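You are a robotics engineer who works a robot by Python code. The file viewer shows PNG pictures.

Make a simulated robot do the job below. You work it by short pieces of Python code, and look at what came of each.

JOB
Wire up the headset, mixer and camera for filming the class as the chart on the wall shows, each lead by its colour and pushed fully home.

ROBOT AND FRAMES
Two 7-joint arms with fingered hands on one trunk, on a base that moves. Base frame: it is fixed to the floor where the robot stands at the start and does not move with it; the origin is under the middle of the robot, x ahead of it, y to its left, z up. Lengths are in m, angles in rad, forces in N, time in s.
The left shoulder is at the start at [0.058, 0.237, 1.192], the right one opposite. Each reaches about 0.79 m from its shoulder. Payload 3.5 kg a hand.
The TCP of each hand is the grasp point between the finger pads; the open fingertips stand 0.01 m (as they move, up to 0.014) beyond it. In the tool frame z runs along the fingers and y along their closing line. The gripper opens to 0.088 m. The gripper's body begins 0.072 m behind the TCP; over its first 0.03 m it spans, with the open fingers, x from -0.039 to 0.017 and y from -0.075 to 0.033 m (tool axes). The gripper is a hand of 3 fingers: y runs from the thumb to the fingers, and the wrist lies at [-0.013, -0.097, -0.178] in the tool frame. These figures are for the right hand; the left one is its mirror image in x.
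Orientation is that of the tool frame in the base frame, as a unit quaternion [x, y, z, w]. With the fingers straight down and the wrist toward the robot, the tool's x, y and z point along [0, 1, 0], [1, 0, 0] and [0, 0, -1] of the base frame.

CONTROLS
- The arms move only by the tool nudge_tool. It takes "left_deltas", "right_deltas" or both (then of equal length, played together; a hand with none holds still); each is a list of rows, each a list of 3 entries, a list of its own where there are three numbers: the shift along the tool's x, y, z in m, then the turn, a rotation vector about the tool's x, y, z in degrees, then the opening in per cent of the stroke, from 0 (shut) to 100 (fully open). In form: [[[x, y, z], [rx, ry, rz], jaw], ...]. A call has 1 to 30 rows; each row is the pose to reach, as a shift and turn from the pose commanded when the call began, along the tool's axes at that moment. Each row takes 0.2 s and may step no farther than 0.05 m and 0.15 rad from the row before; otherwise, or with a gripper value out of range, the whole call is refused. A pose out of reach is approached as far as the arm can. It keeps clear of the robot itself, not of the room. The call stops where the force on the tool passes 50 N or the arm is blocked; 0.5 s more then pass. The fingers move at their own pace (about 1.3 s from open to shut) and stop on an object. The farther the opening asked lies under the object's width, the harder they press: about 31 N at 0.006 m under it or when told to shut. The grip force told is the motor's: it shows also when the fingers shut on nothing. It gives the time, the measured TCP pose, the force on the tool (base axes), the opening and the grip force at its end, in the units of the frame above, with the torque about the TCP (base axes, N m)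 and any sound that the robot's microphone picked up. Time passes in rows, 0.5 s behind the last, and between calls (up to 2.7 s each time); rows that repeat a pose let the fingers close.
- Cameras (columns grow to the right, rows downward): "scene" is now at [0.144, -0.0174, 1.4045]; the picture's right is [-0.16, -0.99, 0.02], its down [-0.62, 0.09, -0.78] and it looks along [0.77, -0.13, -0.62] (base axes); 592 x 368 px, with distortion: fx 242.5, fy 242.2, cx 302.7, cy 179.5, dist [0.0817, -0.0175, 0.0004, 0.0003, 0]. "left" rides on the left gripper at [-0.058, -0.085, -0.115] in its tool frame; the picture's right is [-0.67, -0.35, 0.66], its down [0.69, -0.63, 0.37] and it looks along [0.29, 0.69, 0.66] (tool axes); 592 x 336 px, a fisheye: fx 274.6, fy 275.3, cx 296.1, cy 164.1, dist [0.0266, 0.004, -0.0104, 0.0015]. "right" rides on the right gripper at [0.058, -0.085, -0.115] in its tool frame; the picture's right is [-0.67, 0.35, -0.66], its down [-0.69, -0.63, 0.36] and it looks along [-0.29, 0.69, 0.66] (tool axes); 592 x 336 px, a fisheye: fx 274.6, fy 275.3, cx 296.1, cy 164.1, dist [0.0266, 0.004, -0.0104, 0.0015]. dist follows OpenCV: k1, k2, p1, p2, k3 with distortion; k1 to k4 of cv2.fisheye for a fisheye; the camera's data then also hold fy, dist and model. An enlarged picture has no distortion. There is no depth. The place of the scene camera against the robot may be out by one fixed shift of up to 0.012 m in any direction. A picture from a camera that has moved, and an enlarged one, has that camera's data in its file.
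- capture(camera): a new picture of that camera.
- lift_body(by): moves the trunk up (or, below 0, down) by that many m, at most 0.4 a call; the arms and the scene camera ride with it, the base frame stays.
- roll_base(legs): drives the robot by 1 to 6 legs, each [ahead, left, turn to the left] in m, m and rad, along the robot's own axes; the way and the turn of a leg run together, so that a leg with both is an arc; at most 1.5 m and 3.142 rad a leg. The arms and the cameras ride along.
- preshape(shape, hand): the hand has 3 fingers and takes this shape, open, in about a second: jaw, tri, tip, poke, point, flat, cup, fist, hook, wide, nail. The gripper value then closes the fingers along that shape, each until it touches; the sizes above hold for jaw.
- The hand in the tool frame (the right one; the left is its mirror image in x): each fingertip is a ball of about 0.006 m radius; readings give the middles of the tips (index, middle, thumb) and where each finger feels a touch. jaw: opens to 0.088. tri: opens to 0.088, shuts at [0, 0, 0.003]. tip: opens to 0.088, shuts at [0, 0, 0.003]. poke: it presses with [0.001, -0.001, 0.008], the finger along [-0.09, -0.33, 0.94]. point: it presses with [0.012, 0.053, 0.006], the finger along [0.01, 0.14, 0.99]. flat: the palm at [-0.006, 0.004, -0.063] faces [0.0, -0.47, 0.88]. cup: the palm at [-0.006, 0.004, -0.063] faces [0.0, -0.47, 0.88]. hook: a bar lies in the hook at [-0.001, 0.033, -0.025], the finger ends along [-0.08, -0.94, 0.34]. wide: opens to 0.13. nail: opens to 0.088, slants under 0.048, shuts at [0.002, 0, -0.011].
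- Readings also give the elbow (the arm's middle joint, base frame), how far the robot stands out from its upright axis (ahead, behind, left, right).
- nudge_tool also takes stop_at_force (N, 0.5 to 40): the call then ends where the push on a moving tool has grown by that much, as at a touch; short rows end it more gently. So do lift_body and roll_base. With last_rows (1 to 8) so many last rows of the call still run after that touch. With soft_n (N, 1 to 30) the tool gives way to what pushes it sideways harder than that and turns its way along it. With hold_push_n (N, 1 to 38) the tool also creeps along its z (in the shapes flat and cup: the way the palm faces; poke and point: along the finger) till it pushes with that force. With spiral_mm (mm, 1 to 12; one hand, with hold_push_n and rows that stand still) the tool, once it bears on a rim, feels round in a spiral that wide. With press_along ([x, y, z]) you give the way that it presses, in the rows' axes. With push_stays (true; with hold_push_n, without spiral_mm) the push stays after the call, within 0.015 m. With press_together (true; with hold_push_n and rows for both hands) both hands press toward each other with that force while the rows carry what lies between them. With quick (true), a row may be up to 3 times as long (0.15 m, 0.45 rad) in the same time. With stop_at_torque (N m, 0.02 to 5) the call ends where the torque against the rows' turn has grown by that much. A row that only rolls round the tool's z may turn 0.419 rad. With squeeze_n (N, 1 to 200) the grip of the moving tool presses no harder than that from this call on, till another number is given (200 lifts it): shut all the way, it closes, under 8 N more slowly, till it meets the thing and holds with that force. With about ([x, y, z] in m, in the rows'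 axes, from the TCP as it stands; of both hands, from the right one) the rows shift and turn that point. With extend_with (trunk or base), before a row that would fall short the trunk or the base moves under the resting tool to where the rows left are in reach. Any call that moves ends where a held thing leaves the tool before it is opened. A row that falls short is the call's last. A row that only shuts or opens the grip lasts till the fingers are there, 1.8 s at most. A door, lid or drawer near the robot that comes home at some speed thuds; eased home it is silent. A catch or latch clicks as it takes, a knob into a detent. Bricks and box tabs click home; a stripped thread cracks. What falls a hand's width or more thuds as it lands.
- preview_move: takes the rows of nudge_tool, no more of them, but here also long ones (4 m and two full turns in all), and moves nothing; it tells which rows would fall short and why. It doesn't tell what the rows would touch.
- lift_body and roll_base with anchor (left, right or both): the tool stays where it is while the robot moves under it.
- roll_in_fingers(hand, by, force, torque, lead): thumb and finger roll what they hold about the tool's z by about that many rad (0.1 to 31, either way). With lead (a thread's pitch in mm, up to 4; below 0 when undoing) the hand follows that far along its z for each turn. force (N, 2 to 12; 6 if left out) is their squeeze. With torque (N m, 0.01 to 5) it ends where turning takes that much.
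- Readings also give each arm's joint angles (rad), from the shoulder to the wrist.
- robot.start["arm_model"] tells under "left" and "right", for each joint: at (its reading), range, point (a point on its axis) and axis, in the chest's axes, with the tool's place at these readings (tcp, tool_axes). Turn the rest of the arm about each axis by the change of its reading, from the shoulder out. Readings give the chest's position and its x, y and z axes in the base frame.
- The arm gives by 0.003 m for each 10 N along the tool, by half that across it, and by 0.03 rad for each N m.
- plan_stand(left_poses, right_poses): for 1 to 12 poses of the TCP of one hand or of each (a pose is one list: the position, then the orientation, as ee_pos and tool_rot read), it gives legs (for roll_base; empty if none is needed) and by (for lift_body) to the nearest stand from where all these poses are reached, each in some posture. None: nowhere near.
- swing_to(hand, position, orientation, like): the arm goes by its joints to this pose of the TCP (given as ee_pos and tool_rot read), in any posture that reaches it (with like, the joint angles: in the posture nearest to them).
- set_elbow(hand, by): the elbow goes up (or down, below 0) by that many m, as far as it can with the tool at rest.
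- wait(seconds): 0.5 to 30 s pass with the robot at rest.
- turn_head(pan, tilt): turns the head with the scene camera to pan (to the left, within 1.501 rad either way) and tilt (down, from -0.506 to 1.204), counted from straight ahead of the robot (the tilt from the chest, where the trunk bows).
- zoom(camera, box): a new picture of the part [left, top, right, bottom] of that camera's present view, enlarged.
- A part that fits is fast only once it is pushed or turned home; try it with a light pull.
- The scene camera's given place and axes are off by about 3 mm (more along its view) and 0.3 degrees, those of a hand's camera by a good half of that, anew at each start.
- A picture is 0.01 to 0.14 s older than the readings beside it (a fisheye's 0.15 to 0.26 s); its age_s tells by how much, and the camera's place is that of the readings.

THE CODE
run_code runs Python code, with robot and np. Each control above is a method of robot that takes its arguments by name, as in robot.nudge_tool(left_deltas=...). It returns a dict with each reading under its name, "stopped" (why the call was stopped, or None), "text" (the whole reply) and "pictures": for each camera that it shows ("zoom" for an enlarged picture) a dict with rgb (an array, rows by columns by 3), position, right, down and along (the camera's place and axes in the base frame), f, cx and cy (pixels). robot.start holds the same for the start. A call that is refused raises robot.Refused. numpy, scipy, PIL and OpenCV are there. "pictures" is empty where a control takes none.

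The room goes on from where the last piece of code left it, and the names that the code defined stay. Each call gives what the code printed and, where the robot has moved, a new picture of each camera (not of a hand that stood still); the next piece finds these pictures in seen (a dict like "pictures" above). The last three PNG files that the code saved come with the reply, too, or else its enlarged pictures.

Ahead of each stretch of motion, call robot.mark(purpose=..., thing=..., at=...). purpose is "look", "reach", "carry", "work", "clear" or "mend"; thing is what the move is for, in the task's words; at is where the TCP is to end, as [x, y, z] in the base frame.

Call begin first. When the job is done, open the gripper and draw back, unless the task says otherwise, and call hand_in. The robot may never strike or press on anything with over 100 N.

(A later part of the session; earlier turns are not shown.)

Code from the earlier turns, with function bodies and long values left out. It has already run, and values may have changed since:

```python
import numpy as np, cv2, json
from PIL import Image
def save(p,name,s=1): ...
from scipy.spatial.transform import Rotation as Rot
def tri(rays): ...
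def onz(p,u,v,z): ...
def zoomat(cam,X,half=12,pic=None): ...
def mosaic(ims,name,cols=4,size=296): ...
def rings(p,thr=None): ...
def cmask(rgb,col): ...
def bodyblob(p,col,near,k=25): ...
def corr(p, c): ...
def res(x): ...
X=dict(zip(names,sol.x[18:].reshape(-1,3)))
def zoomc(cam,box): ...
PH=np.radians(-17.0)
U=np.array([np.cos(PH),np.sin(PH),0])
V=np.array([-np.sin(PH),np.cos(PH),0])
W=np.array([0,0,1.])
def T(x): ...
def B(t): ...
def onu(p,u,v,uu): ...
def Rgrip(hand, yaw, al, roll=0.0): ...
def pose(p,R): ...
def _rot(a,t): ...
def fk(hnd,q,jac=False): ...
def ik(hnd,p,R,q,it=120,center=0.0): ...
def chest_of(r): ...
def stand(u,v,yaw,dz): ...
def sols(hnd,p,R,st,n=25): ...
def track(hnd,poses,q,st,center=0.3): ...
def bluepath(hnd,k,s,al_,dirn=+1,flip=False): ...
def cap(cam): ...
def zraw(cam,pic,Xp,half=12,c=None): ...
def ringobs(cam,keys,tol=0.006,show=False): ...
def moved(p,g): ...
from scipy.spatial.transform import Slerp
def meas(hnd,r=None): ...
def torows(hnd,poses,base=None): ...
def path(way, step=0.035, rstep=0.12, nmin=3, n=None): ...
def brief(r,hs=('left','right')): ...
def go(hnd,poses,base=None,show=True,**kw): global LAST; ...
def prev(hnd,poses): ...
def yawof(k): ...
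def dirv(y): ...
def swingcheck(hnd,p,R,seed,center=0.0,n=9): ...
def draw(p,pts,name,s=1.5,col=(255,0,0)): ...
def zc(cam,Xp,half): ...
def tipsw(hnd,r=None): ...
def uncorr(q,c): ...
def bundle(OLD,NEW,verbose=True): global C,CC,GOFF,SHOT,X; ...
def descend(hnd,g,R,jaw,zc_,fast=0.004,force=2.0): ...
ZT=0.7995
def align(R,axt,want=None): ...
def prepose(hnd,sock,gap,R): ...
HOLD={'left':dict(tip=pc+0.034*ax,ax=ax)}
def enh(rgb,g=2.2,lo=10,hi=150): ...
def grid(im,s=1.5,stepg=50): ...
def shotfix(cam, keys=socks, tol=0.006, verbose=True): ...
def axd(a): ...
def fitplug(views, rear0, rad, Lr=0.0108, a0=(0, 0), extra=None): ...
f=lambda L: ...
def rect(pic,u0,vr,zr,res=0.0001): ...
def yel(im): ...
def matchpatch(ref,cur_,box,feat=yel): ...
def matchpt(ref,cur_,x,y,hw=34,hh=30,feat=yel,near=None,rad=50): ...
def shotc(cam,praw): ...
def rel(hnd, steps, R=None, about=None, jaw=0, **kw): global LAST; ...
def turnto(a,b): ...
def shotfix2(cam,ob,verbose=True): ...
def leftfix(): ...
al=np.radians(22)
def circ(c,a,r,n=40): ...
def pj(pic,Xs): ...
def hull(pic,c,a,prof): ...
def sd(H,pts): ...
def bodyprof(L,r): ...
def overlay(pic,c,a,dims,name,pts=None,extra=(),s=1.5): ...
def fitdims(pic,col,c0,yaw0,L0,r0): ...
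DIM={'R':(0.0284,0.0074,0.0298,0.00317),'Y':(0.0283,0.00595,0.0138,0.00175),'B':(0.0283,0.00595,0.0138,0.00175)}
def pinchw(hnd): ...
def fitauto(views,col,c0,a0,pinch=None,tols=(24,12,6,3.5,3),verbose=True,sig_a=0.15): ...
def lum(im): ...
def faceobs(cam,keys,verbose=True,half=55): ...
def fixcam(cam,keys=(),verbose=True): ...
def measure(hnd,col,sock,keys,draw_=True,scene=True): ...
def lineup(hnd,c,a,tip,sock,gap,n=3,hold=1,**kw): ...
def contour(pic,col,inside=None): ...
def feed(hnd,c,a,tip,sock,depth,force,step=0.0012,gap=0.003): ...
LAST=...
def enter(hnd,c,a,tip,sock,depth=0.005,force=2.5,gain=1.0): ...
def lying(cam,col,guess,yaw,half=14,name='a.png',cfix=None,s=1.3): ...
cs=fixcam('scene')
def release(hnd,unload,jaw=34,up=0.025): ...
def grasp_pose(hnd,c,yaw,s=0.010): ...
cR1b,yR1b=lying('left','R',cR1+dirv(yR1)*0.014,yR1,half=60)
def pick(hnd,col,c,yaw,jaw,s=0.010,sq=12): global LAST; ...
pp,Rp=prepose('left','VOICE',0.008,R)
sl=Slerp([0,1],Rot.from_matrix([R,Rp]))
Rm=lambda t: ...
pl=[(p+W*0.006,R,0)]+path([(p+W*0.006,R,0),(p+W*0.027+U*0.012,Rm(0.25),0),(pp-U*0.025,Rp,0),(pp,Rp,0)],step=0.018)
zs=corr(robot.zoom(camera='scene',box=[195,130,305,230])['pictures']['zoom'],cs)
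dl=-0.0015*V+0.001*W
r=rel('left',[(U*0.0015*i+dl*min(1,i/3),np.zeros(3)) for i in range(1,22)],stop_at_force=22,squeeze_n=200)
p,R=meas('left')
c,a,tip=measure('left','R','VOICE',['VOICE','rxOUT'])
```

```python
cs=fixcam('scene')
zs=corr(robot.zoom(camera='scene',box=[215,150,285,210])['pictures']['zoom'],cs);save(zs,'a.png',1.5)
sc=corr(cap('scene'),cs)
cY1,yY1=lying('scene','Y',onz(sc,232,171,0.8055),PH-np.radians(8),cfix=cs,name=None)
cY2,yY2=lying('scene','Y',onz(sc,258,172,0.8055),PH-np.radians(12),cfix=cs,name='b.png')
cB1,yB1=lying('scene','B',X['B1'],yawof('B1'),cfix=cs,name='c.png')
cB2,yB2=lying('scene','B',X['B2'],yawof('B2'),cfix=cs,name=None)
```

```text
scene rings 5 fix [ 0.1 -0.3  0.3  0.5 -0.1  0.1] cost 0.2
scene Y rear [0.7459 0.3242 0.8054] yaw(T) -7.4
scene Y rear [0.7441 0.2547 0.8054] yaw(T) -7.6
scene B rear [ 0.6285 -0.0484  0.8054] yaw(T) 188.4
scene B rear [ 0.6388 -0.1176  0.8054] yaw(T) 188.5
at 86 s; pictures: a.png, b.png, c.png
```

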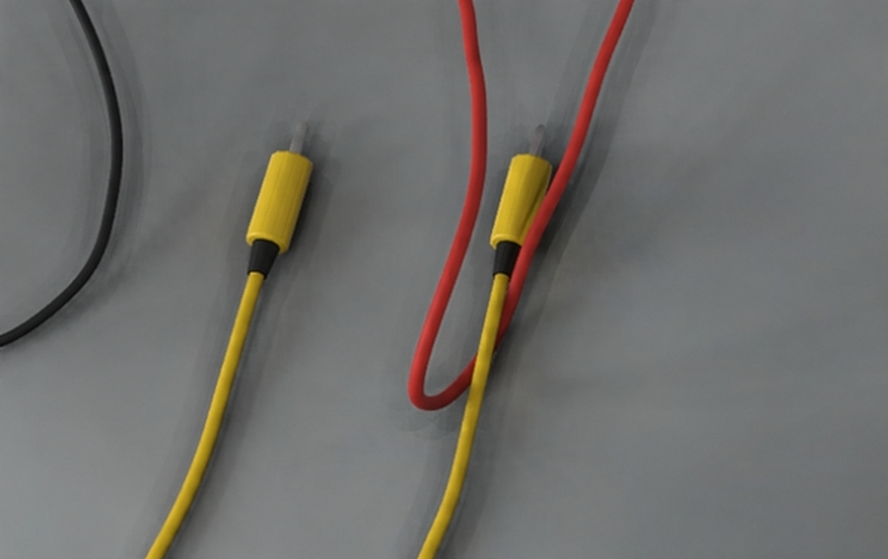

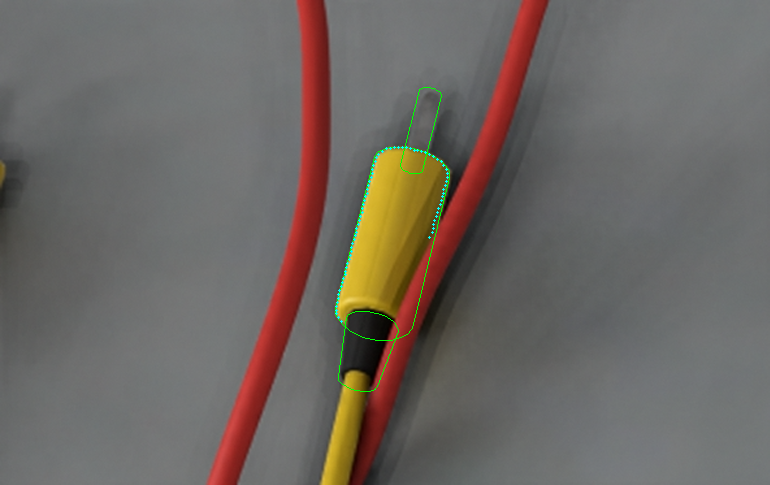

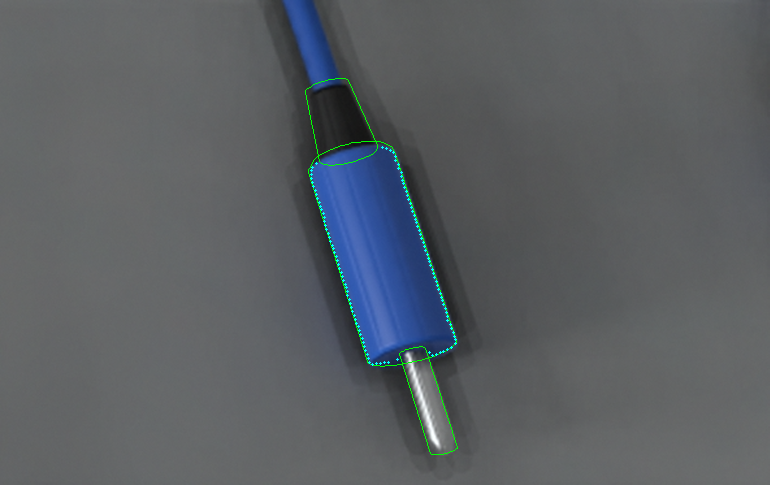

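```python
zs=corr(robot.zoom(camera='scene',box=[195,150,300,275])['pictures']['zoom'],cs)
def topview(pic,ur,vr,z,res=0.0005):
    us=np.arange(ur[1],ur[0],-res);vs=np.arange(vr[1],vr[0],-res)
    Pw=us[:,None,None]*U+vs[None,:,None]*V+z*W
    d=Pw-pic['position'];x=d@pic['right'];y=d@pic['down'];w=d@pic['along']
    im=cv2.remap(pic['rgb'],(pic['cx']+pic['f']*x/w).astype(np.float32),(pic['cy']+pic['f']*y/w).astype(np.float32),cv2.INTER_LINEAR)
    return im,us,vs
def topsave(pic,ur,vr,z,name,res=0.0005):
    im,us,vs=topview(pic,ur,vr,z,res);im=im.copy()
    for u in np.arange(np.ceil(ur[0]*20)/20,ur[1],0.05):
        y=int((ur[1]-u)/res);cv2.line(im,(0,y),(12,y),(255,255,255),1);cv2.putText(im,'%.2f'%u,(14,y+4),0,0.4,(255,255,255),1)
    for v in np.arange(np.ceil(vr[0]*20)/20,vr[1],0.05):
        x=int((vr[1]-v)/res);cv2.line(im,(x,0),(x,12),(255,255,255),1);cv2.putText(im,'%.2f'%v,(x-14,25),0,0.4,(255,255,255),1)
    Image.fromarray(im).save(name)
im,us,vs=topview(zs,(0.5,0.82),(0.15,0.42),ZT+0.002)
for col in 'YR':
    m=cmask(im,col)
    for u in np.arange(0.53,0.76,0.015):
        row=m[np.argmin(abs(us-u))];n,lab=cv2.connectedComponents(row[None,:].copy())
        print(col,round(u,3),[round(vs[lab[0]==i].mean(),4) for i in range(1,n)])
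topsave(zs,(0.48,0.82),(0.15,0.42),ZT+0.002,'a.png',0.0004)
```

```text
Y 0.53 [np.float64(0.3237)]
Y 0.545 [np.float64(0.3517), np.float64(0.2922)]
Y 0.56 [np.float64(0.3555), np.float64(0.284)]
Y 0.575 [np.float64(0.358), np.float64(0.2795)]
Y 0.59 [np.float64(0.358), np.float64(0.276)]
Y 0.605 [np.float64(0.3552), np.float64(0.2737)]
Y 0.62 [np.float64(0.3512), np.float64(0.2742)]
Y 0.635 [np.float64(0.3475), np.float64(0.2725)]
Y 0.65 [np.float64(0.3435), np.float64(0.2705)]
Y 0.665 [np.float64(0.338), np.float64(0.266)]
Y 0.68 [np.float64(0.3345), np.float64(0.2632)]
Y 0.695 [np.float64(0.332), np.float64(0.262)]
Y 0.71 [np.float64(0.3305), np.float64(0.2602)]
Y 0.725 [np.float64(0.329), np.float64(0.2587)]
Y 0.74 [np.float64(0.327)]
Y 0.755 [np.float64(0.325), np.float64(0.256)]
R 0.53 []
R 0.545 []
R 0.56 []
R 0.575 []
R 0.59 []
R 0.605 []
R 0.62 []
R 0.635 []
R 0.65 []
R 0.665 []
R 0.68 []
R 0.695 []
R 0.71 [np.float64(0.2777), np.float64(0.2635)]
R 0.725 [np.float64(0.2752), np.float64(0.255)]
R 0.74 [np.float64(0.2717), np.float64(0.2527)]
R 0.755 [np.float64(0.2687), np.float64(0.248)]
at 86 s; pictures: a.png
```

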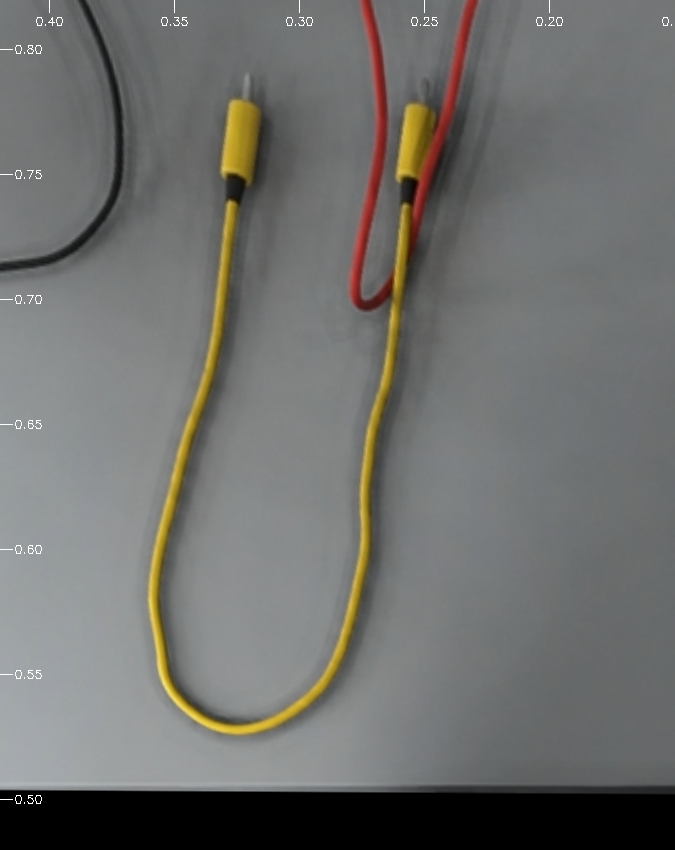

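```python
robot.mark(purpose='clear',thing='the red lead plug',at=B([0.895,0.215,0.857]).tolist())
r=release('left',0.002,jaw=32)
yC=PH+np.radians(-11);RC=Rgrip('left',yC,np.radians(5));gC=B([0.668,0.265,0.8015])
p,R=meas('left');hov=gC+W*0.065
pl=path([(p,R,32),(B([0.82,0.235,0.885]),Slerp([0,1],Rot.from_matrix([R,RC]))(0.4).as_matrix(),32),(hov,RC,32)],step=0.035)
prev('left',pl+[(gC+W*0.01,RC,0),(B([0.573,0.25,0.811]),RC,0)])
robot.mark(purpose='reach',thing='the yellow lead, caught in the red loop',at=(gC+W*0.01).tolist())
r=go('left',pl)
r=robot.preshape(shape='tip',hand='left');LAST=r
p,R=meas('left');tg=gC+W*0.022
r=go('left',[(p+(tg-p)*t,RC,j) for t,j in ((0.15,70),(0.4,45),(0.65,25),(0.88,18),(1,18),(1,18))])
zl=zc('left',gC,70);draw(zl,tipsw('left')+[gC],'a.png',s=1.3)
save(zc('scene',B([0.92,0.25,0.84]),26),'b.png',1.3)
```

```text
stopped: None t 88.4
left T [0.9038 0.2159 0.8579] F(T) [ 0.8 -0.2 -0.4] tq [0.01 0.01 0.02] gap 0.0291 grip 0.1 q [0.901, 0.424, -0.552, 1.176, 1.55, -1.288, -0.88] elb [0.6  0.45 1.01]
   tips [[-0.0004, 0.02, -0.011], [0.0068, -0.0029, -0.0391], [-0.001, -0.0209, -0.0119]] axes(T) y [-0.016 -1.     0.003] z [ 0.347 -0.009 -0.938]
{"left joints allow a turn about the tool's z of": [1.047, -1.745]}
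every row is in reach
left fingertips at the last pose, as now bent (base frame): [[0.609, 0.055, 0.819], [0.625, 0.072, 0.848], [0.629, 0.091, 0.82]]
stopped: None t 91.0
left T [0.6674 0.2633 0.8633] F(T) [ 0.  -0.1  0.1] tq [-0.01  0.03  0.02] gap 0.0291 grip 0.0 q [0.51, 0.81, -0.613, 2.046, 1.785, -1.529, -0.422] elb [0.49 0.57 0.99]
   tips [[-0.0004, 0.02, -0.011], [0.0068, -0.0029, -0.0391], [-0.001, -0.0209, -0.0119]] axes(T) y [-0.189 -0.982 -0.007] z [ 0.087 -0.009 -0.996]
{"left joints allow a turn about the tool's z of": [4.014, -2.443]}
stopped: None t 93.9
left T [0.6681 0.2666 0.8243] F(T) [0.4 0.2 0.3] tq [-0.02 -0.01  0.01] gap 0.0197 grip 12.8 q [0.445, 0.764, -0.623, 1.955, 1.726, -1.478, -0.553] elb [0.48 0.56 0.98]
   tips [[-0.0015, 0.0039, 0.0], [0.0068, -0.003, -0.0392], [-0.0016, -0.0126, 0.0012]] axes(T) y [-0.187 -0.982  0.003] z [ 0.085 -0.019 -0.996]
{"left joints allow a turn about the tool's z of": [3.665, -2.094]}
at 94 s; pictures: scene, left, a.png, b.png
```

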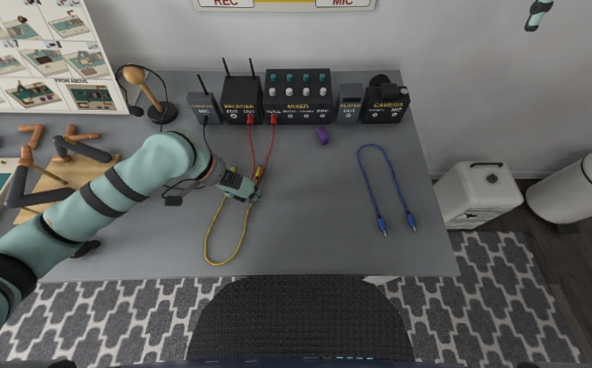

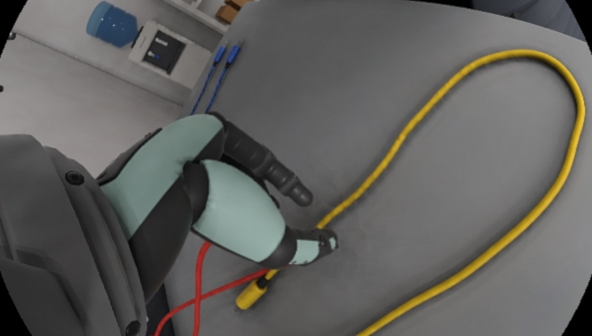

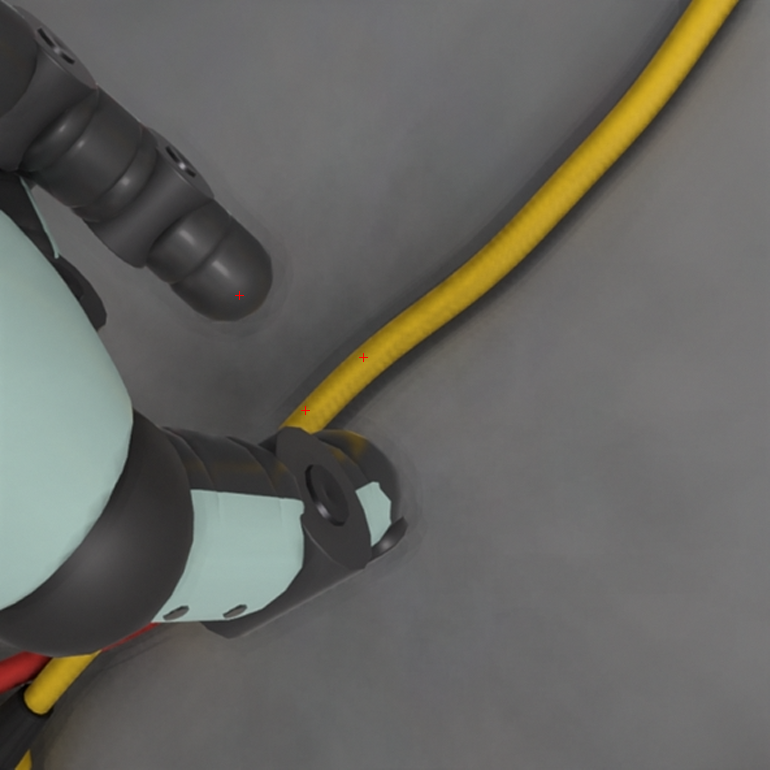

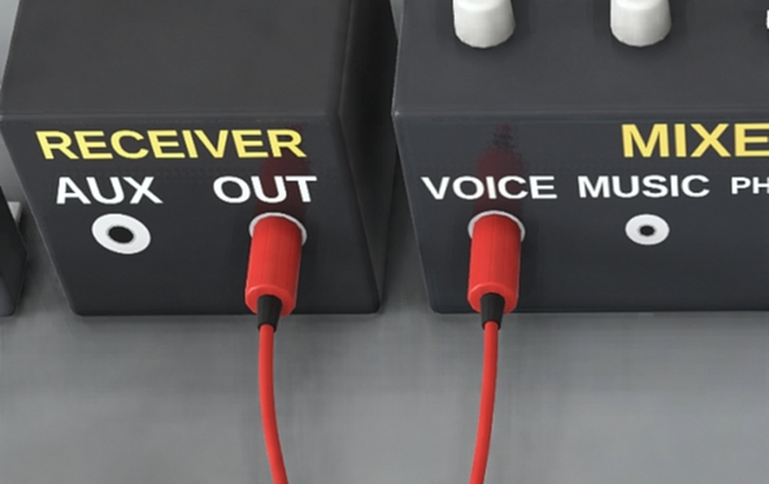

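```python
r=descend('left',gC+B([0.001,-0.0015,0]),RC,18,0.8095)
p,R=meas('left')
r=robot.nudge_tool(left_deltas=[[[0,0,0],[0,0,0],0]]*3,squeeze_n=15,hold_push_n=3,press_along=(R.T@-W).tolist());LAST=r;brief(r,('left',))
zl=zc('left',gC,50);draw(zl,tipsw('left')+[gC],'a.png',s=1.3)
```

```text
stopped: stopped in row 9 (left hand): the force on the tool changed by as much as was asked; the commanded pose now lies on the row's line, as far along as the tool got t 96.1
left T [0.669  0.2634 0.8104] F(T) [-0.3  0.1  0. ] tq [ 0.05  0.06 -0.01] gap 0.0165 grip 0.1 q [0.429, 0.728, -0.623, 1.918, 1.703, -1.484, -0.588] elb [0.47 0.56 0.97]
   tips [[-0.0003, 0.0131, 0.0034], [0.0073, -0.0031, -0.0393], [0.0007, -0.0149, 0.0021]] axes(T) y [-0.198 -0.98   0.003] z [ 0.083 -0.02  -0.996]
{'left_touch': [None, None, [-0.0031, -0.0176, 0.0104]], "left joints allow a turn about the tool's z of": [3.84, -2.094], 'stopped in row 9 (left hand)': "the force on the tool changed by as much as was asked; the commanded pose now lies on the row's line, as far along as the tool got"}
stopped: None t 97.8
left T [0.6684 0.2636 0.8111] F(T) [0.2 0.6 3. ] tq [ 0.05 -0.    0.02] gap 0.0 grip 15.4 q [0.431, 0.728, -0.623, 1.916, 1.705, -1.484, -0.59] elb [0.47 0.56 0.97]
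   tips [[-0.0016, 0.0025, 0.0024], [0.0069, -0.003, -0.0421], [-0.0005, -0.003, 0.0031]] axes(T) y [-0.198 -0.98   0.003] z [ 0.083 -0.02  -0.996]
{'left_mean force': [-0.17, 0.47, 3.63], 'right_mean force': [0.2, 0.03, 0.16], "left joints allow a turn about the tool's z of": [3.84, -2.094]}
at 98 s; pictures: scene, left, a.png
```

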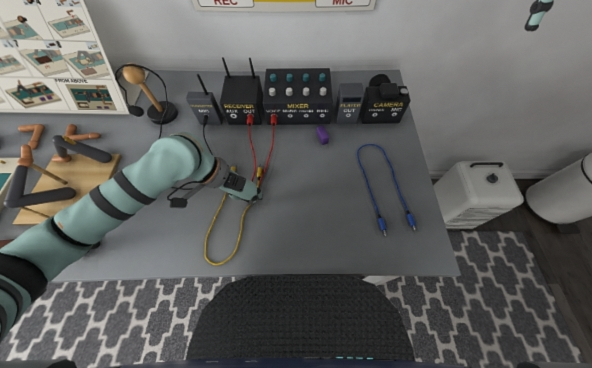

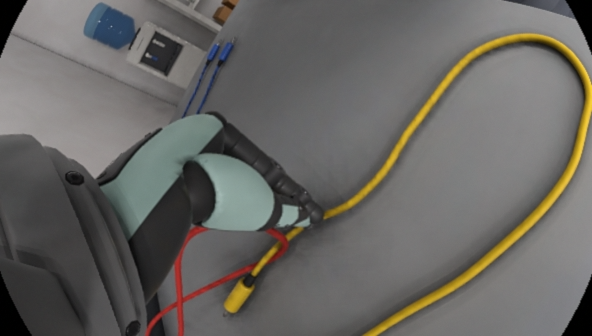

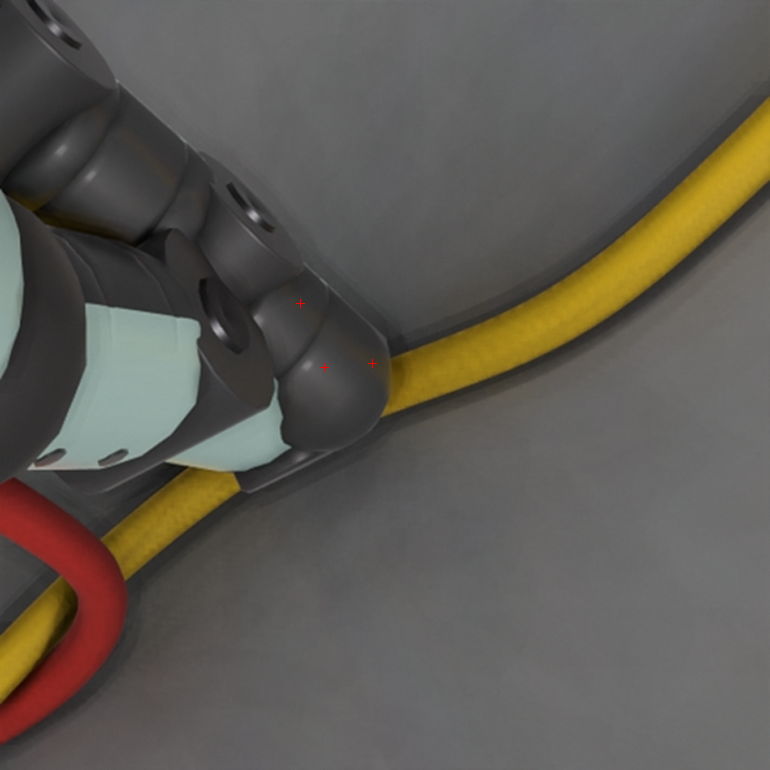

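```python
p,R=meas('left')
robot.mark(purpose='work',thing='the yellow lead, out of the red loop',at=B([0.573,0.262,0.811]).tolist())
dv=B([-1,0.10,0])
r=rel('left',[(dv*s,np.zeros(3)) for s in (0.003,0.008,0.015,0.022,0.029,0.035)],hold_push_n=3,press_along=(R.T@-W).tolist())
zs=corr(robot.zoom(camera='scene',box=[195,150,300,275])['pictures']['zoom'],cs)
topsave(zs,(0.48,0.82),(0.15,0.42),ZT+0.002,'a.png',0.0005)
```

```text
stopped: None t 100.0
left T [0.635  0.2677 0.8111] F(T) [ 0.7 -0.1  3.1] tq [0.01 0.   0.02] gap 0.0 grip 14.7 q [0.347, 0.771, -0.627, 2.04, 1.651, -1.454, -0.553] elb [0.45 0.57 0.97]
   tips [[-0.0031, -0.0022, 0.0014], [0.0075, 0.0, -0.046], [0.0037, 0.0031, 0.0004]] axes(T) y [-0.197 -0.98   0.004] z [ 0.087 -0.022 -0.996]
{"left joints allow a turn about the tool's z of": [3.665, -1.92]}
at 100 s; pictures: scene, left, a.png
```

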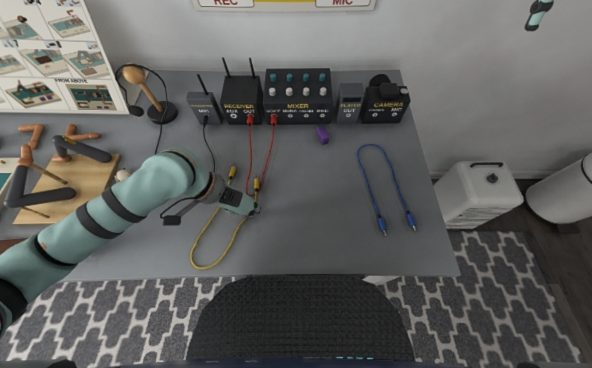

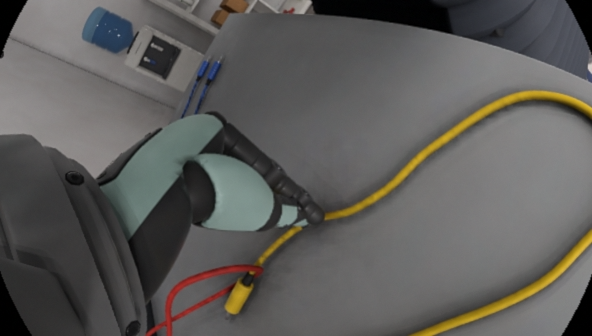

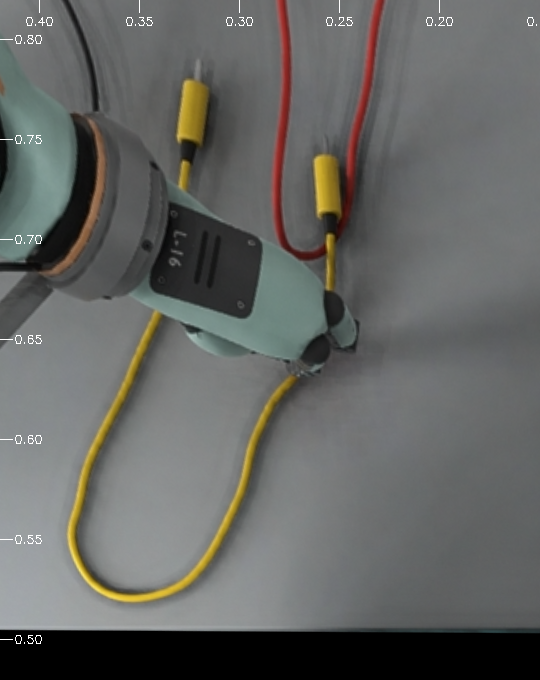

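```python
p,R=meas('left')
dv=B([-1,-0.15,0])
r=rel('left',[(dv*s,np.zeros(3)) for s in (0.004,0.011,0.019,0.027,0.035,0.043,0.051,0.059,0.066,0.070)],hold_push_n=3,press_along=(R.T@-W).tolist())
zs=corr(robot.zoom(camera='scene',box=[170,150,310,300])['pictures']['zoom'],cs)
topsave(zs,(0.45,0.82),(0.13,0.45),ZT+0.002,'a.png',0.0005)
```

```text
stopped: None t 102.4
left T [0.5641 0.2566 0.8105] F(T) [1.4 0.1 3.4] tq [0.02 0.02 0.03] gap 0.0 grip 14.5 q [0.199, 0.806, -0.677, 2.255, 1.487, -1.417, -0.45] elb [0.41 0.58 0.97]
   tips [[-0.0045, -0.0045, 0.0015], [0.0075, 0.0, -0.046], [0.004, 0.0037, 0.0008]] axes(T) y [-0.2   -0.98   0.004] z [ 0.089 -0.022 -0.996]
{"left joints allow a turn about the tool's z of": [4.014, -1.745]}
at 102 s; pictures: scene, left, a.png
```

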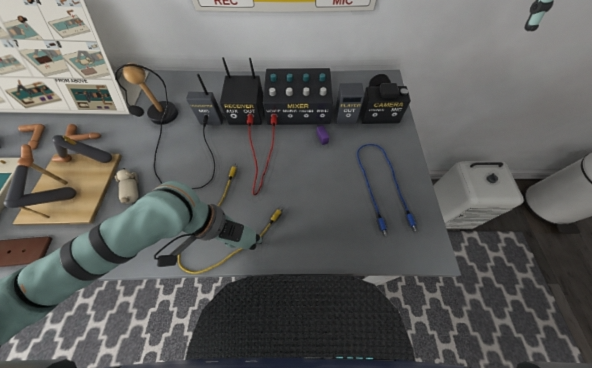

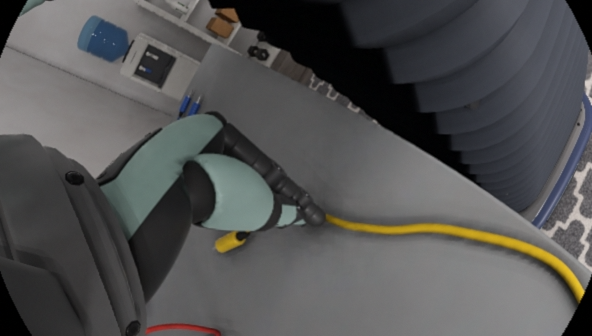

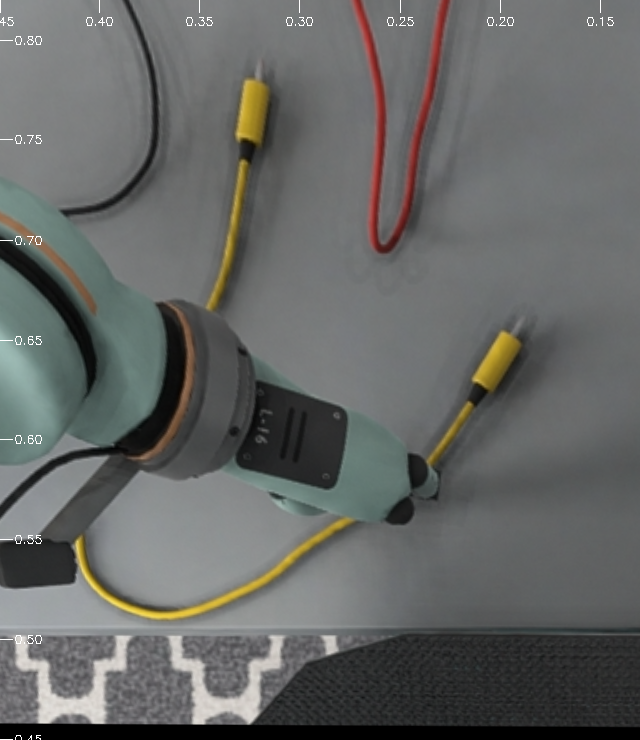

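```python
z3=np.zeros(3)
robot.mark(purpose='clear',thing='the yellow lead',at=B([0.57,0.26,0.84]).tolist())
r=rel('left',[(W*0.0008,z3,8),(W*0.0015,z3,20),(W*0.002,z3,24),(W*0.006,z3,26),(W*0.018,z3,28)])
tgY1,RgY1=grasp_pose('left',cY1,yY1)
p,R=meas('left');hovY1=tgY1+W*0.075
pl=path([(p,R,28),(B([0.62,0.285,0.87]),Slerp([0,1],Rot.from_matrix([R,RgY1]))(0.3).as_matrix(),50),(hovY1,RgY1,90)],step=0.035)
robot.mark(purpose='reach',thing='the yellow lead plug',at=hovY1.tolist())
r=go('left',pl)
r=robot.preshape(shape='nail',hand='left');LAST=r
# plan the right arm's swing to the first blue plug
tgB1,RgB1=grasp_pose('right',cB1,yB1)
print(T(tgB1))
q1=swingcheck('right',tgB1+W*0.09,RgB1,[1.61,0.65,-2.01,2.02,-2.23,1.87,-0.69],n=13)
```

```text
stopped: None t 104.7
left T [0.5637 0.2565 0.827 ] F(T) [0.1 0.2 0.3] tq [-0.01 -0.01  0.  ] gap 0.0254 grip 0.0 q [0.227, 0.833, -0.672, 2.3, 1.515, -1.435, -0.391] elb [0.42 0.59 0.97]
   tips [[-0.0006, 0.0178, 0.003], [0.0082, -0.0029, -0.0396], [-0.0005, -0.0198, 0.0031]] axes(T) y [-0.196 -0.981  0.003] z [ 0.085 -0.02  -0.996]
{"left joints allow a turn about the tool's z of": [4.887, -1.745]}
stopped: None t 107.7
left T [0.7625 0.3242 0.8735] F(T) [-1.   0.4 -0.2] tq [-0.03  0.02 -0.02] gap 0.0787 grip 0.0 q [0.45, 0.826, -0.414, 1.883, 1.717, -1.372, -0.831] elb [0.48 0.58 1.  ]
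   tips [[0.0003, 0.0457, 0.0035], [0.0082, -0.0029, -0.0396], [0.0, -0.0458, 0.0029]] axes(T) y [-0.134 -0.991 -0.   ] z [ 0.374 -0.05  -0.926]
{"left joints allow a turn about the tool's z of": [4.538, -1.92]}
[ 0.6134 -0.0507  0.7963]
q1 [ 1.73  0.7  -1.98  2.05 -2.08  1.94 -0.87] 4.1697624187865414e-05
0.0 tcp [ 0.797 -0.148  1.171] z [ 0. -0. -1.] y [ 1.   -0.01  0.  ] elb [ 0.54 -0.34  1.2 ] wr [ 0.7  -0.16  1.35]
0.08 tcp [ 0.842 -0.109  1.171] z [ 0.21 -0.01 -0.98] y [0.97 0.11 0.21] elb [ 0.55 -0.33  1.19] wr [ 0.71 -0.13  1.33]
0.17 tcp [ 0.88  -0.063  1.182] z [ 0.45 -0.02 -0.89] y [0.85 0.3  0.42] elb [ 0.57 -0.32  1.19] wr [ 0.72 -0.1   1.3 ]
0.25 tcp [ 0.901 -0.007  1.198] z [ 0.68  0.01 -0.73] y [0.62 0.53 0.58] elb [ 0.58 -0.3   1.19] wr [ 0.73 -0.07  1.28]
0.33 tcp [0.897 0.059 1.211] z [ 0.85  0.12 -0.51] y [0.26 0.75 0.6 ] elb [ 0.59 -0.29  1.19] wr [ 0.73 -0.04  1.25]
0.42 tcp [0.864 0.128 1.21 ] z [ 0.91  0.31 -0.28] y [-0.16  0.87  0.46] elb [ 0.6  -0.28  1.2 ] wr [ 0.72 -0.02  1.23]
0.5 tcp [0.807 0.188 1.184] z [ 0.82  0.57 -0.12] y [-0.55  0.82  0.17] elb [ 0.61 -0.26  1.2 ] wr [0.72 0.01 1.2 ]
0.58 tcp [0.736 0.223 1.133] z [ 0.58  0.81 -0.07] y [-0.81  0.56 -0.18] elb [ 0.62 -0.25  1.2 ] wr [0.71 0.03 1.18]
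0.67 tcp [0.666 0.222 1.062] z [ 0.26  0.95 -0.17] y [-0.87  0.15 -0.48] elb [ 0.63 -0.23  1.21] wr [0.7  0.04 1.15]
0.75 tcp [0.613 0.182 0.987] z [-0.07  0.92 -0.39] y [-0.73 -0.31 -0.61] elb [ 0.64 -0.22  1.21] wr [0.69 0.05 1.12]
0.83 tcp [0.588 0.112 0.925] z [-0.31  0.7  -0.65] y [-0.44 -0.71 -0.55] elb [ 0.65 -0.2   1.22] wr [0.67 0.06 1.1 ]
0.92 tcp [0.591 0.028 0.89 ] z [-0.41  0.34 -0.85] y [-0.12 -0.94 -0.32] elb [ 0.65 -0.19  1.23] wr [0.66 0.06 1.08]
1.0 tcp [ 0.613 -0.051  0.886] z [-0.37 -0.05 -0.93] y [ 0.15 -0.99 -0.  ] elb [ 0.65 -0.17  1.24] wr [0.65 0.05 1.06]
at 109 s; pictures: scene, left
```

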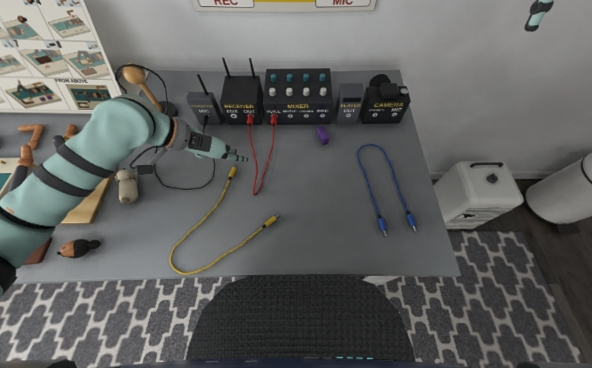

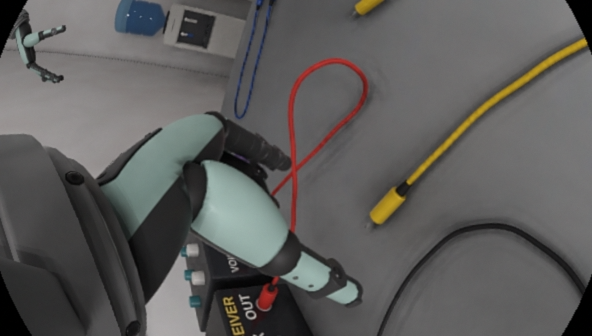

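```python
qa=swingcheck('right',tgB1+W*0.09,RgB1,[1.39,0.72,-1.76,2.02,2.17,-2.23,-2.48],n=11)
cp,cR=chest_of(LAST)
def ikw(hnd,p,R,seed,center=0.0):
    cp,cR=chest_of(LAST);return ik(hnd,cR.T@(p-cp),cR.T@R,seed,center=center)
qg,e=ikw('right',tgB1,RgB1,qa);print('grasp',qg.round(2),e)
Rs=Rgrip('right',PH,al)
qs,e=ikw('right',X['plOUT']-0.045*U+W*0.02,Rs,[0.91,0.45,-0.45,1.02,1.67,-1.43,-0.98]);print('sock',qs.round(2),e)
q0_,_=ikw('right',tgB1+W*0.06,RgB1,qa)
axt=RgB1.T@dirv(yB1)
for t in np.linspace(0,1,11):
    pp,RR,pts=fk('right',q0_+(qs-q0_)*t);Rw=cR@RR
    print(round(t,2),'tcp',T(cp+cR@pp).round(3),'z',T(Rw[:,2]).round(2),'plug',T(Rw@axt).round(2),'elb',T(cp+cR@pts[3]).round(2))
```

```text
q1 [ 1.52  0.76 -1.75  2.05  2.41 -2.27 -2.55] 3.0013154483181817e-05
0.0 tcp [ 0.797 -0.148  1.171] z [ 0. -0. -1.] y [ 1.   -0.01  0.  ] elb [ 0.54 -0.34  1.2 ] wr [ 0.7  -0.16  1.35]
0.1 tcp [ 0.786 -0.132  1.131] z [-0.06 -0.28 -0.96] y [ 0.91  0.38 -0.17] elb [ 0.55 -0.33  1.19] wr [ 0.71 -0.13  1.32]
0.2 tcp [ 0.777 -0.119  1.097] z [ 0.02 -0.51 -0.86] y [ 0.63  0.67 -0.39] elb [ 0.57 -0.32  1.19] wr [ 0.72 -0.1   1.29]
0.3 tcp [ 0.771 -0.105  1.066] z [ 0.19 -0.63 -0.76] y [ 0.22  0.78 -0.59] elb [ 0.58 -0.3   1.19] wr [ 0.73 -0.07  1.26]
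0.4 tcp [ 0.764 -0.09   1.038] z [ 0.4  -0.6  -0.69] y [-0.23  0.67 -0.71] elb [ 0.59 -0.29  1.18] wr [ 0.73 -0.04  1.23]
0.5 tcp [ 0.755 -0.072  1.009] z [ 0.55 -0.46 -0.7 ] y [-0.59  0.37 -0.71] elb [ 0.6  -0.28  1.18] wr [ 0.72 -0.02  1.2 ]
0.6 tcp [ 0.74  -0.054  0.979] z [ 0.59 -0.25 -0.76] y [-0.8  -0.04 -0.6 ] elb [ 0.61 -0.26  1.18] wr [0.71 0.01 1.17]
0.7 tcp [ 0.717 -0.039  0.949] z [ 0.49 -0.05 -0.87] y [-0.78 -0.46 -0.41] elb [ 0.62 -0.25  1.18] wr [0.7  0.03 1.14]
0.8 tcp [ 0.686 -0.032  0.922] z [ 0.26  0.07 -0.96] y [-0.57 -0.79 -0.21] elb [ 0.63 -0.23  1.18] wr [0.69 0.04 1.11]
0.9 tcp [ 0.651 -0.036  0.9  ] z [-0.05  0.07 -1.  ] y [-0.23 -0.97 -0.05] elb [ 0.64 -0.22  1.19] wr [0.67 0.05 1.08]
1.0 tcp [ 0.613 -0.051  0.886] z [-0.37 -0.05 -0.93] y [ 0.15 -0.99 -0.  ] elb [ 0.65 -0.2   1.19] wr [0.65 0.05 1.06]
grasp [ 1.28  0.65 -1.74  1.86  2.17 -2.25 -2.61] 1.0055929570638042e-06
sock [ 0.77  0.53 -0.45  1.34  1.58 -1.37 -0.89] 2.4001565047951315e-06
0.0 tcp [ 0.613 -0.051  0.856] z [-0.37 -0.05 -0.93] plug [-0.99 -0.15  0.  ] elb [ 0.64 -0.2   1.16]
0.1 tcp [ 0.637 -0.011  0.849] z [-0.21  0.12 -0.97] plug [-0.98  0.12 -0.16] elb [ 0.64 -0.2   1.14]
0.2 tcp [0.663 0.024 0.848] z [-0.03  0.25 -0.97] plug [-0.88  0.4  -0.25] elb [ 0.64 -0.2   1.13]
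0.3 tcp [0.691 0.052 0.852] z [ 0.14  0.33 -0.93] plug [-0.69  0.67 -0.27] elb [ 0.63 -0.2   1.11]
0.4 tcp [0.72  0.072 0.858] z [ 0.3   0.35 -0.89] plug [-0.43  0.87 -0.22] elb [ 0.63 -0.2   1.09]
0.5 tcp [0.75  0.083 0.865] z [ 0.43  0.32 -0.84] plug [-0.12  0.98 -0.13] elb [ 0.62 -0.2   1.08]
0.6 tcp [0.781 0.084 0.871] z [ 0.51  0.25 -0.82] plug [ 0.21  0.98 -0.03] elb [ 0.61 -0.2   1.06]
0.7 tcp [0.81  0.077 0.875] z [ 0.54  0.16 -0.82] plug [0.52 0.85 0.05] elb [ 0.6  -0.2   1.04]
0.8 tcp [0.837 0.06  0.874] z [ 0.52  0.07 -0.85] plug [0.78 0.62 0.09] elb [ 0.59 -0.2   1.03]
0.9 tcp [0.861 0.036 0.869] z [ 0.46  0.02 -0.89] plug [0.94 0.33 0.08] elb [ 0.58 -0.21  1.01]
1.0 tcp [0.881 0.004 0.859] z [ 0.37 -0.   -0.93] plug [ 1.  0. -0.] elb [ 0.56 -0.21  1.  ]
at 109 s; pictures: none, as the robot has not moved
```

```python
robot.mark(purpose='reach',thing='the blue lead plug',at=tgB1.tolist())
r=robot.preshape(shape='nail',hand='right');LAST=r
ps=pose(tgB1+W*0.085,RgB1)
r=robot.swing_to(hand='right',position=ps[:3],orientation=ps[3:],like=qa.tolist());LAST=r;brief(r,('right',))
p,R=meas('right');tg=tgB1+W*0.022
pl=[(p+(tg-p)*t,RgB1,j) for t,j in ((0.1,70),(0.3,45),(0.55,28),(0.78,28),(0.93,28),(1,28),(1,28))]
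r=go('right',pl)
cB1b,yB1b=lying('right','B',cB1+dirv(yB1)*0.014,yB1,half=55)
```

```text
stopped: None t 113.8
right T [ 0.6131 -0.0509  0.8807] F(T) [ 0.5 -0.5 -0.9] tq [ 0.02 -0.02  0.04] gap 0.0879 grip 0.1 q [1.504, 0.745, -1.758, 2.046, 2.384, -2.26, -2.543] elb [ 0.65 -0.2   1.18]
   tips [[-0.0001, 0.0494, 0.0014], [-0.007, -0.003, -0.0396], [0.0001, -0.0499, 0.0012]] axes(T) y [ 0.145 -0.989 -0.001] z [-0.372 -0.054 -0.927]
{}
stopped: None t 115.7
right T [ 0.6136 -0.0509  0.8201] F(T) [-0.9 -1.3 -0.1] tq [-0.01  0.03  0.03] gap 0.0247 grip 0.0 q [1.342, 0.675, -1.758, 1.909, 2.215, -2.243, -2.594] elb [ 0.64 -0.2   1.13]
   tips [[0.0022, 0.0169, -0.0105], [-0.0081, -0.0025, -0.0402], [0.0012, -0.019, -0.0119]] axes(T) y [ 0.145 -0.989 -0.001] z [-0.372 -0.054 -0.927]
{"right joints allow a turn about the tool's z of": [3.84, -0.524]}
right B rear [ 0.6244 -0.0484  0.8054] yaw(T) 188.5
at 116 s; pictures: scene, right, a.png
```

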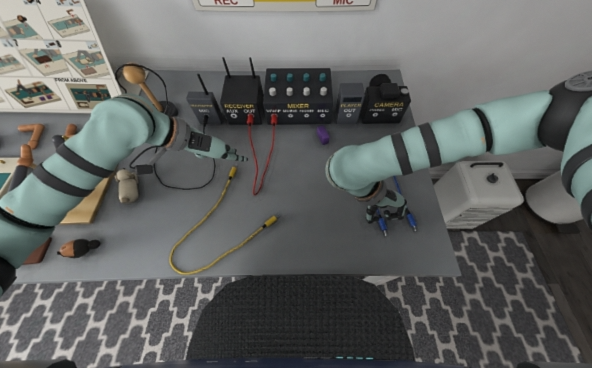

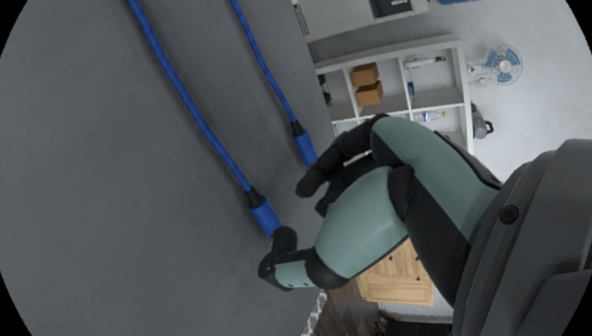

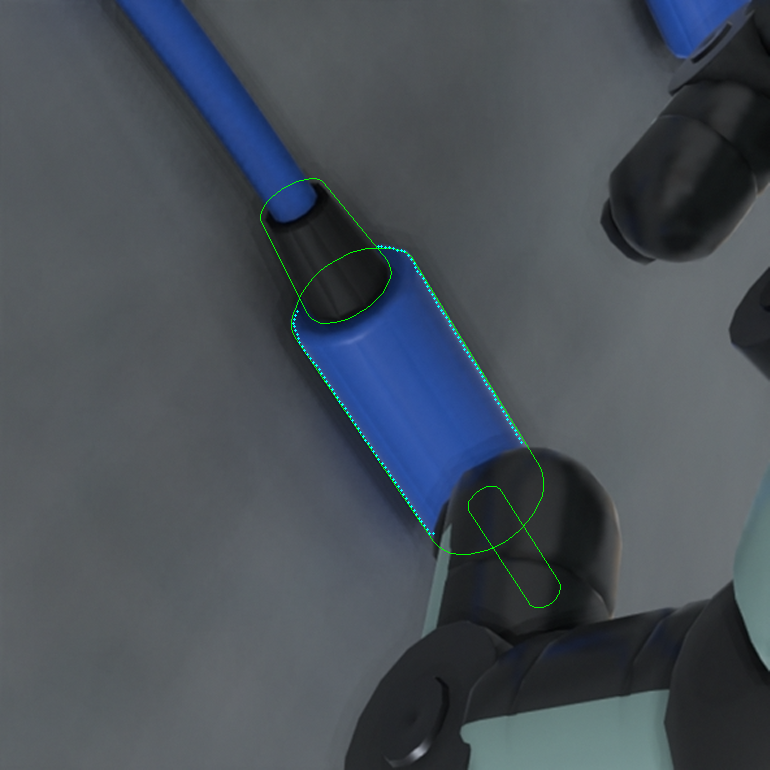

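```python
p,R=meas('right')
zr_=zc('right',p+R@np.array([0,0,-0.01]),60)
tw=tipsw('right')
draw(zr_,tw+[cB1,cB1b],'a.png',s=1.3)
print(R.T@(zr_['position']-p),R.T@zr_['along'])
cs=fixcam('scene');zs=corr(zraw('scene',cap('scene'),cB1,16),cs);draw(zs,tw+[cB1,cB1b],'b.png',s=1.3)
```

```text
[ 0.0585 -0.0856 -0.1133] [-0.283   0.6942  0.6619]
scene rings 7 fix [ 0.  -0.3  0.2  0.6 -0.   0.3] cost 0.3
at 116 s; pictures: a.png, b.png
```

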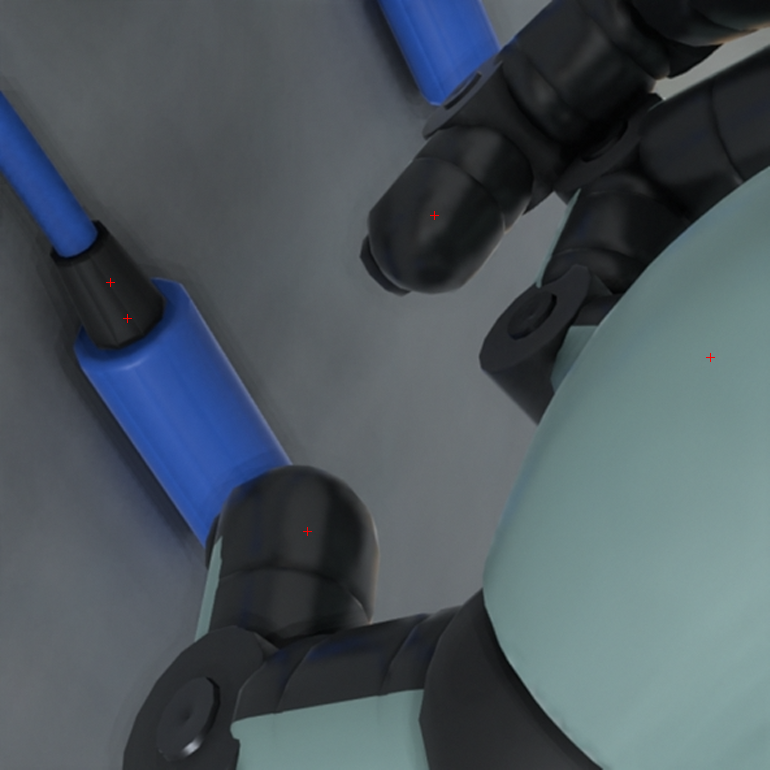

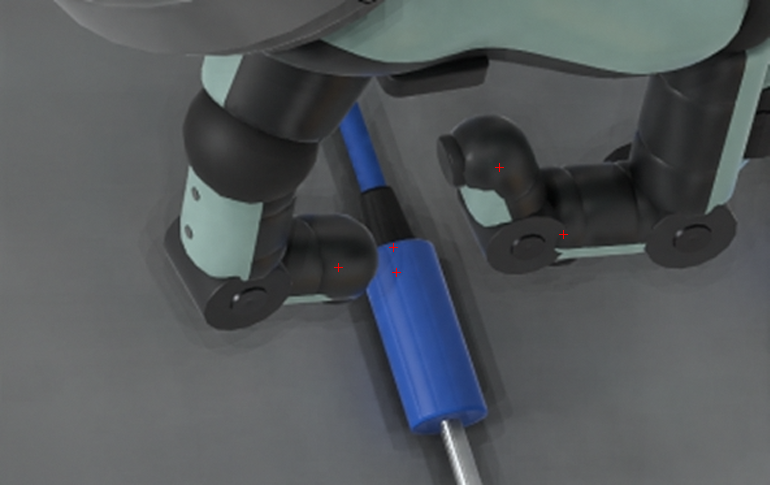

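```python
cB=(cB1*0.4+cB1b*0.6)
pick('right','B',cB,yB1,28,s=0.0095)
def jointR(hnd,qa_,qb_):
    cp,cR=chest_of(LAST);return lambda t:cR@fk(hnd,qa_+(qb_-qa_)*t)[1]
def carry_blue(sock,way_pts,ts,gap=0.008,roll=0.0):
    p,R=meas('right');q0=np.array(LAST['right_joint angles'])
    Rs=Rot.from_rotvec(U*roll).as_matrix()@Rgrip('right',PH,al)
    pp,Rp=prepose('right',sock,gap,Rs)
    qs,e=ikw('right',pp,Rp,[0.91,0.45,-0.45,1.02,1.67,-1.43,-0.98]);Rj=jointR('right',q0,qs)
    way=[(p+W*0.006,R,0)]+[(B(w),Rj(t),0) for w,t in zip(way_pts,ts)]+[(pp-U*0.025+W*0.004,Rp,0),(pp,Rp,0)]
    return [(p+W*0.006,R,0)]+path(way,step=0.03,rstep=0.135),pp
pl,pp=carry_blue('plOUT',[(0.615,-0.045,0.84),(0.63,-0.01,0.87),(0.665,0.025,0.885),(0.72,0.04,0.885),(0.775,0.03,0.87),(0.825,0.012,0.85)],[0.03,0.17,0.35,0.55,0.75,0.92])
print(len(pl));prev('right',pl[:30])
```

```text
stopped: stopped in row 8 (right hand): the force on the tool changed by as much as was asked; the commanded pose now lies on the row's line, as far along as the tool got t 117.9
right T [ 0.6104 -0.0503  0.798 ] F(T) [0.9 0.1 1. ] tq [-0.01  0.01  0.  ] gap 0.0256 grip 0.0 q [1.288, 0.649, -1.761, 1.868, 2.155, -2.229, -2.606] elb [ 0.64 -0.2   1.11]
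   tips [[0.0015, 0.0188, -0.0116], [-0.0061, -0.0033, -0.0391], [0.0012, -0.019, -0.0119]] axes(T) y [ 0.145 -0.989 -0.001] z [-0.372 -0.054 -0.927]
{'right_touch': [[0.0056, 0.0159, -0.0042], None, None], "right joints allow a turn about the tool's z of": [3.84, -0.524], 'stopped in row 8 (right hand)': "the force on the tool changed by as much as was asked; the commanded pose now lies on the row's line, as far along as the tool got"}
stopped: None t 120.4
right T [ 0.6092 -0.0516  0.7985] F(T) [-2.4 -1.1  7.3] tq [-0.05 -0.08 -0.02] gap 0.0071 grip 12.5 q [1.288, 0.649, -1.761, 1.869, 2.155, -2.229, -2.606] elb [ 0.64 -0.2   1.11]
   tips [[0.0054, 0.007, -0.0116], [-0.0067, -0.0017, -0.0497], [0.0014, -0.0124, -0.0123]] axes(T) y [ 0.143 -0.99   0.001] z [-0.368 -0.054 -0.928]
{'left_mean force': [-0.04, 0.02, 0.3], 'right_mean force': [-0.33, -0.05, 4.96], 'right_touch': [[0.0061, 0.0061, -0.0079], None, [0.0034, -0.0081, -0.0113]], "right joints allow a turn about the tool's z of": [3.84, -0.524]}
rear [ 0.6265 -0.0445  0.8064] yaw,pitch [-167.7   -0.4] +- [0.3 0.3] offs [array([-0.1,  0.6,  0.1])] n [(236, 54)] cost 6.6 pinch off (array([ 0.6, -2.8, -0.7]), np.float64(10.4))
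{'tip': array([-0.025 , -0.0016,  0.0018]), 'ax': array([-0.9234,  0.0713,  0.3772]), 'rear': array([ 0.0139, -0.0046, -0.0141])}
31
right hand would fall short: row 28, 29, 30 (row 28: the arm is stretched; short by 0.015 m and 4.398 rad; another posture of the arm reaches the last pose; with extend_with the robot looks for a place from which the rows are in reach)
right fingertips at the last pose, as now bent (base frame): [[0.844, -0.241, 0.839], [0.838, -0.248, 0.879], [0.84, -0.259, 0.842]]
at 120 s; pictures: scene, right, c.png
```

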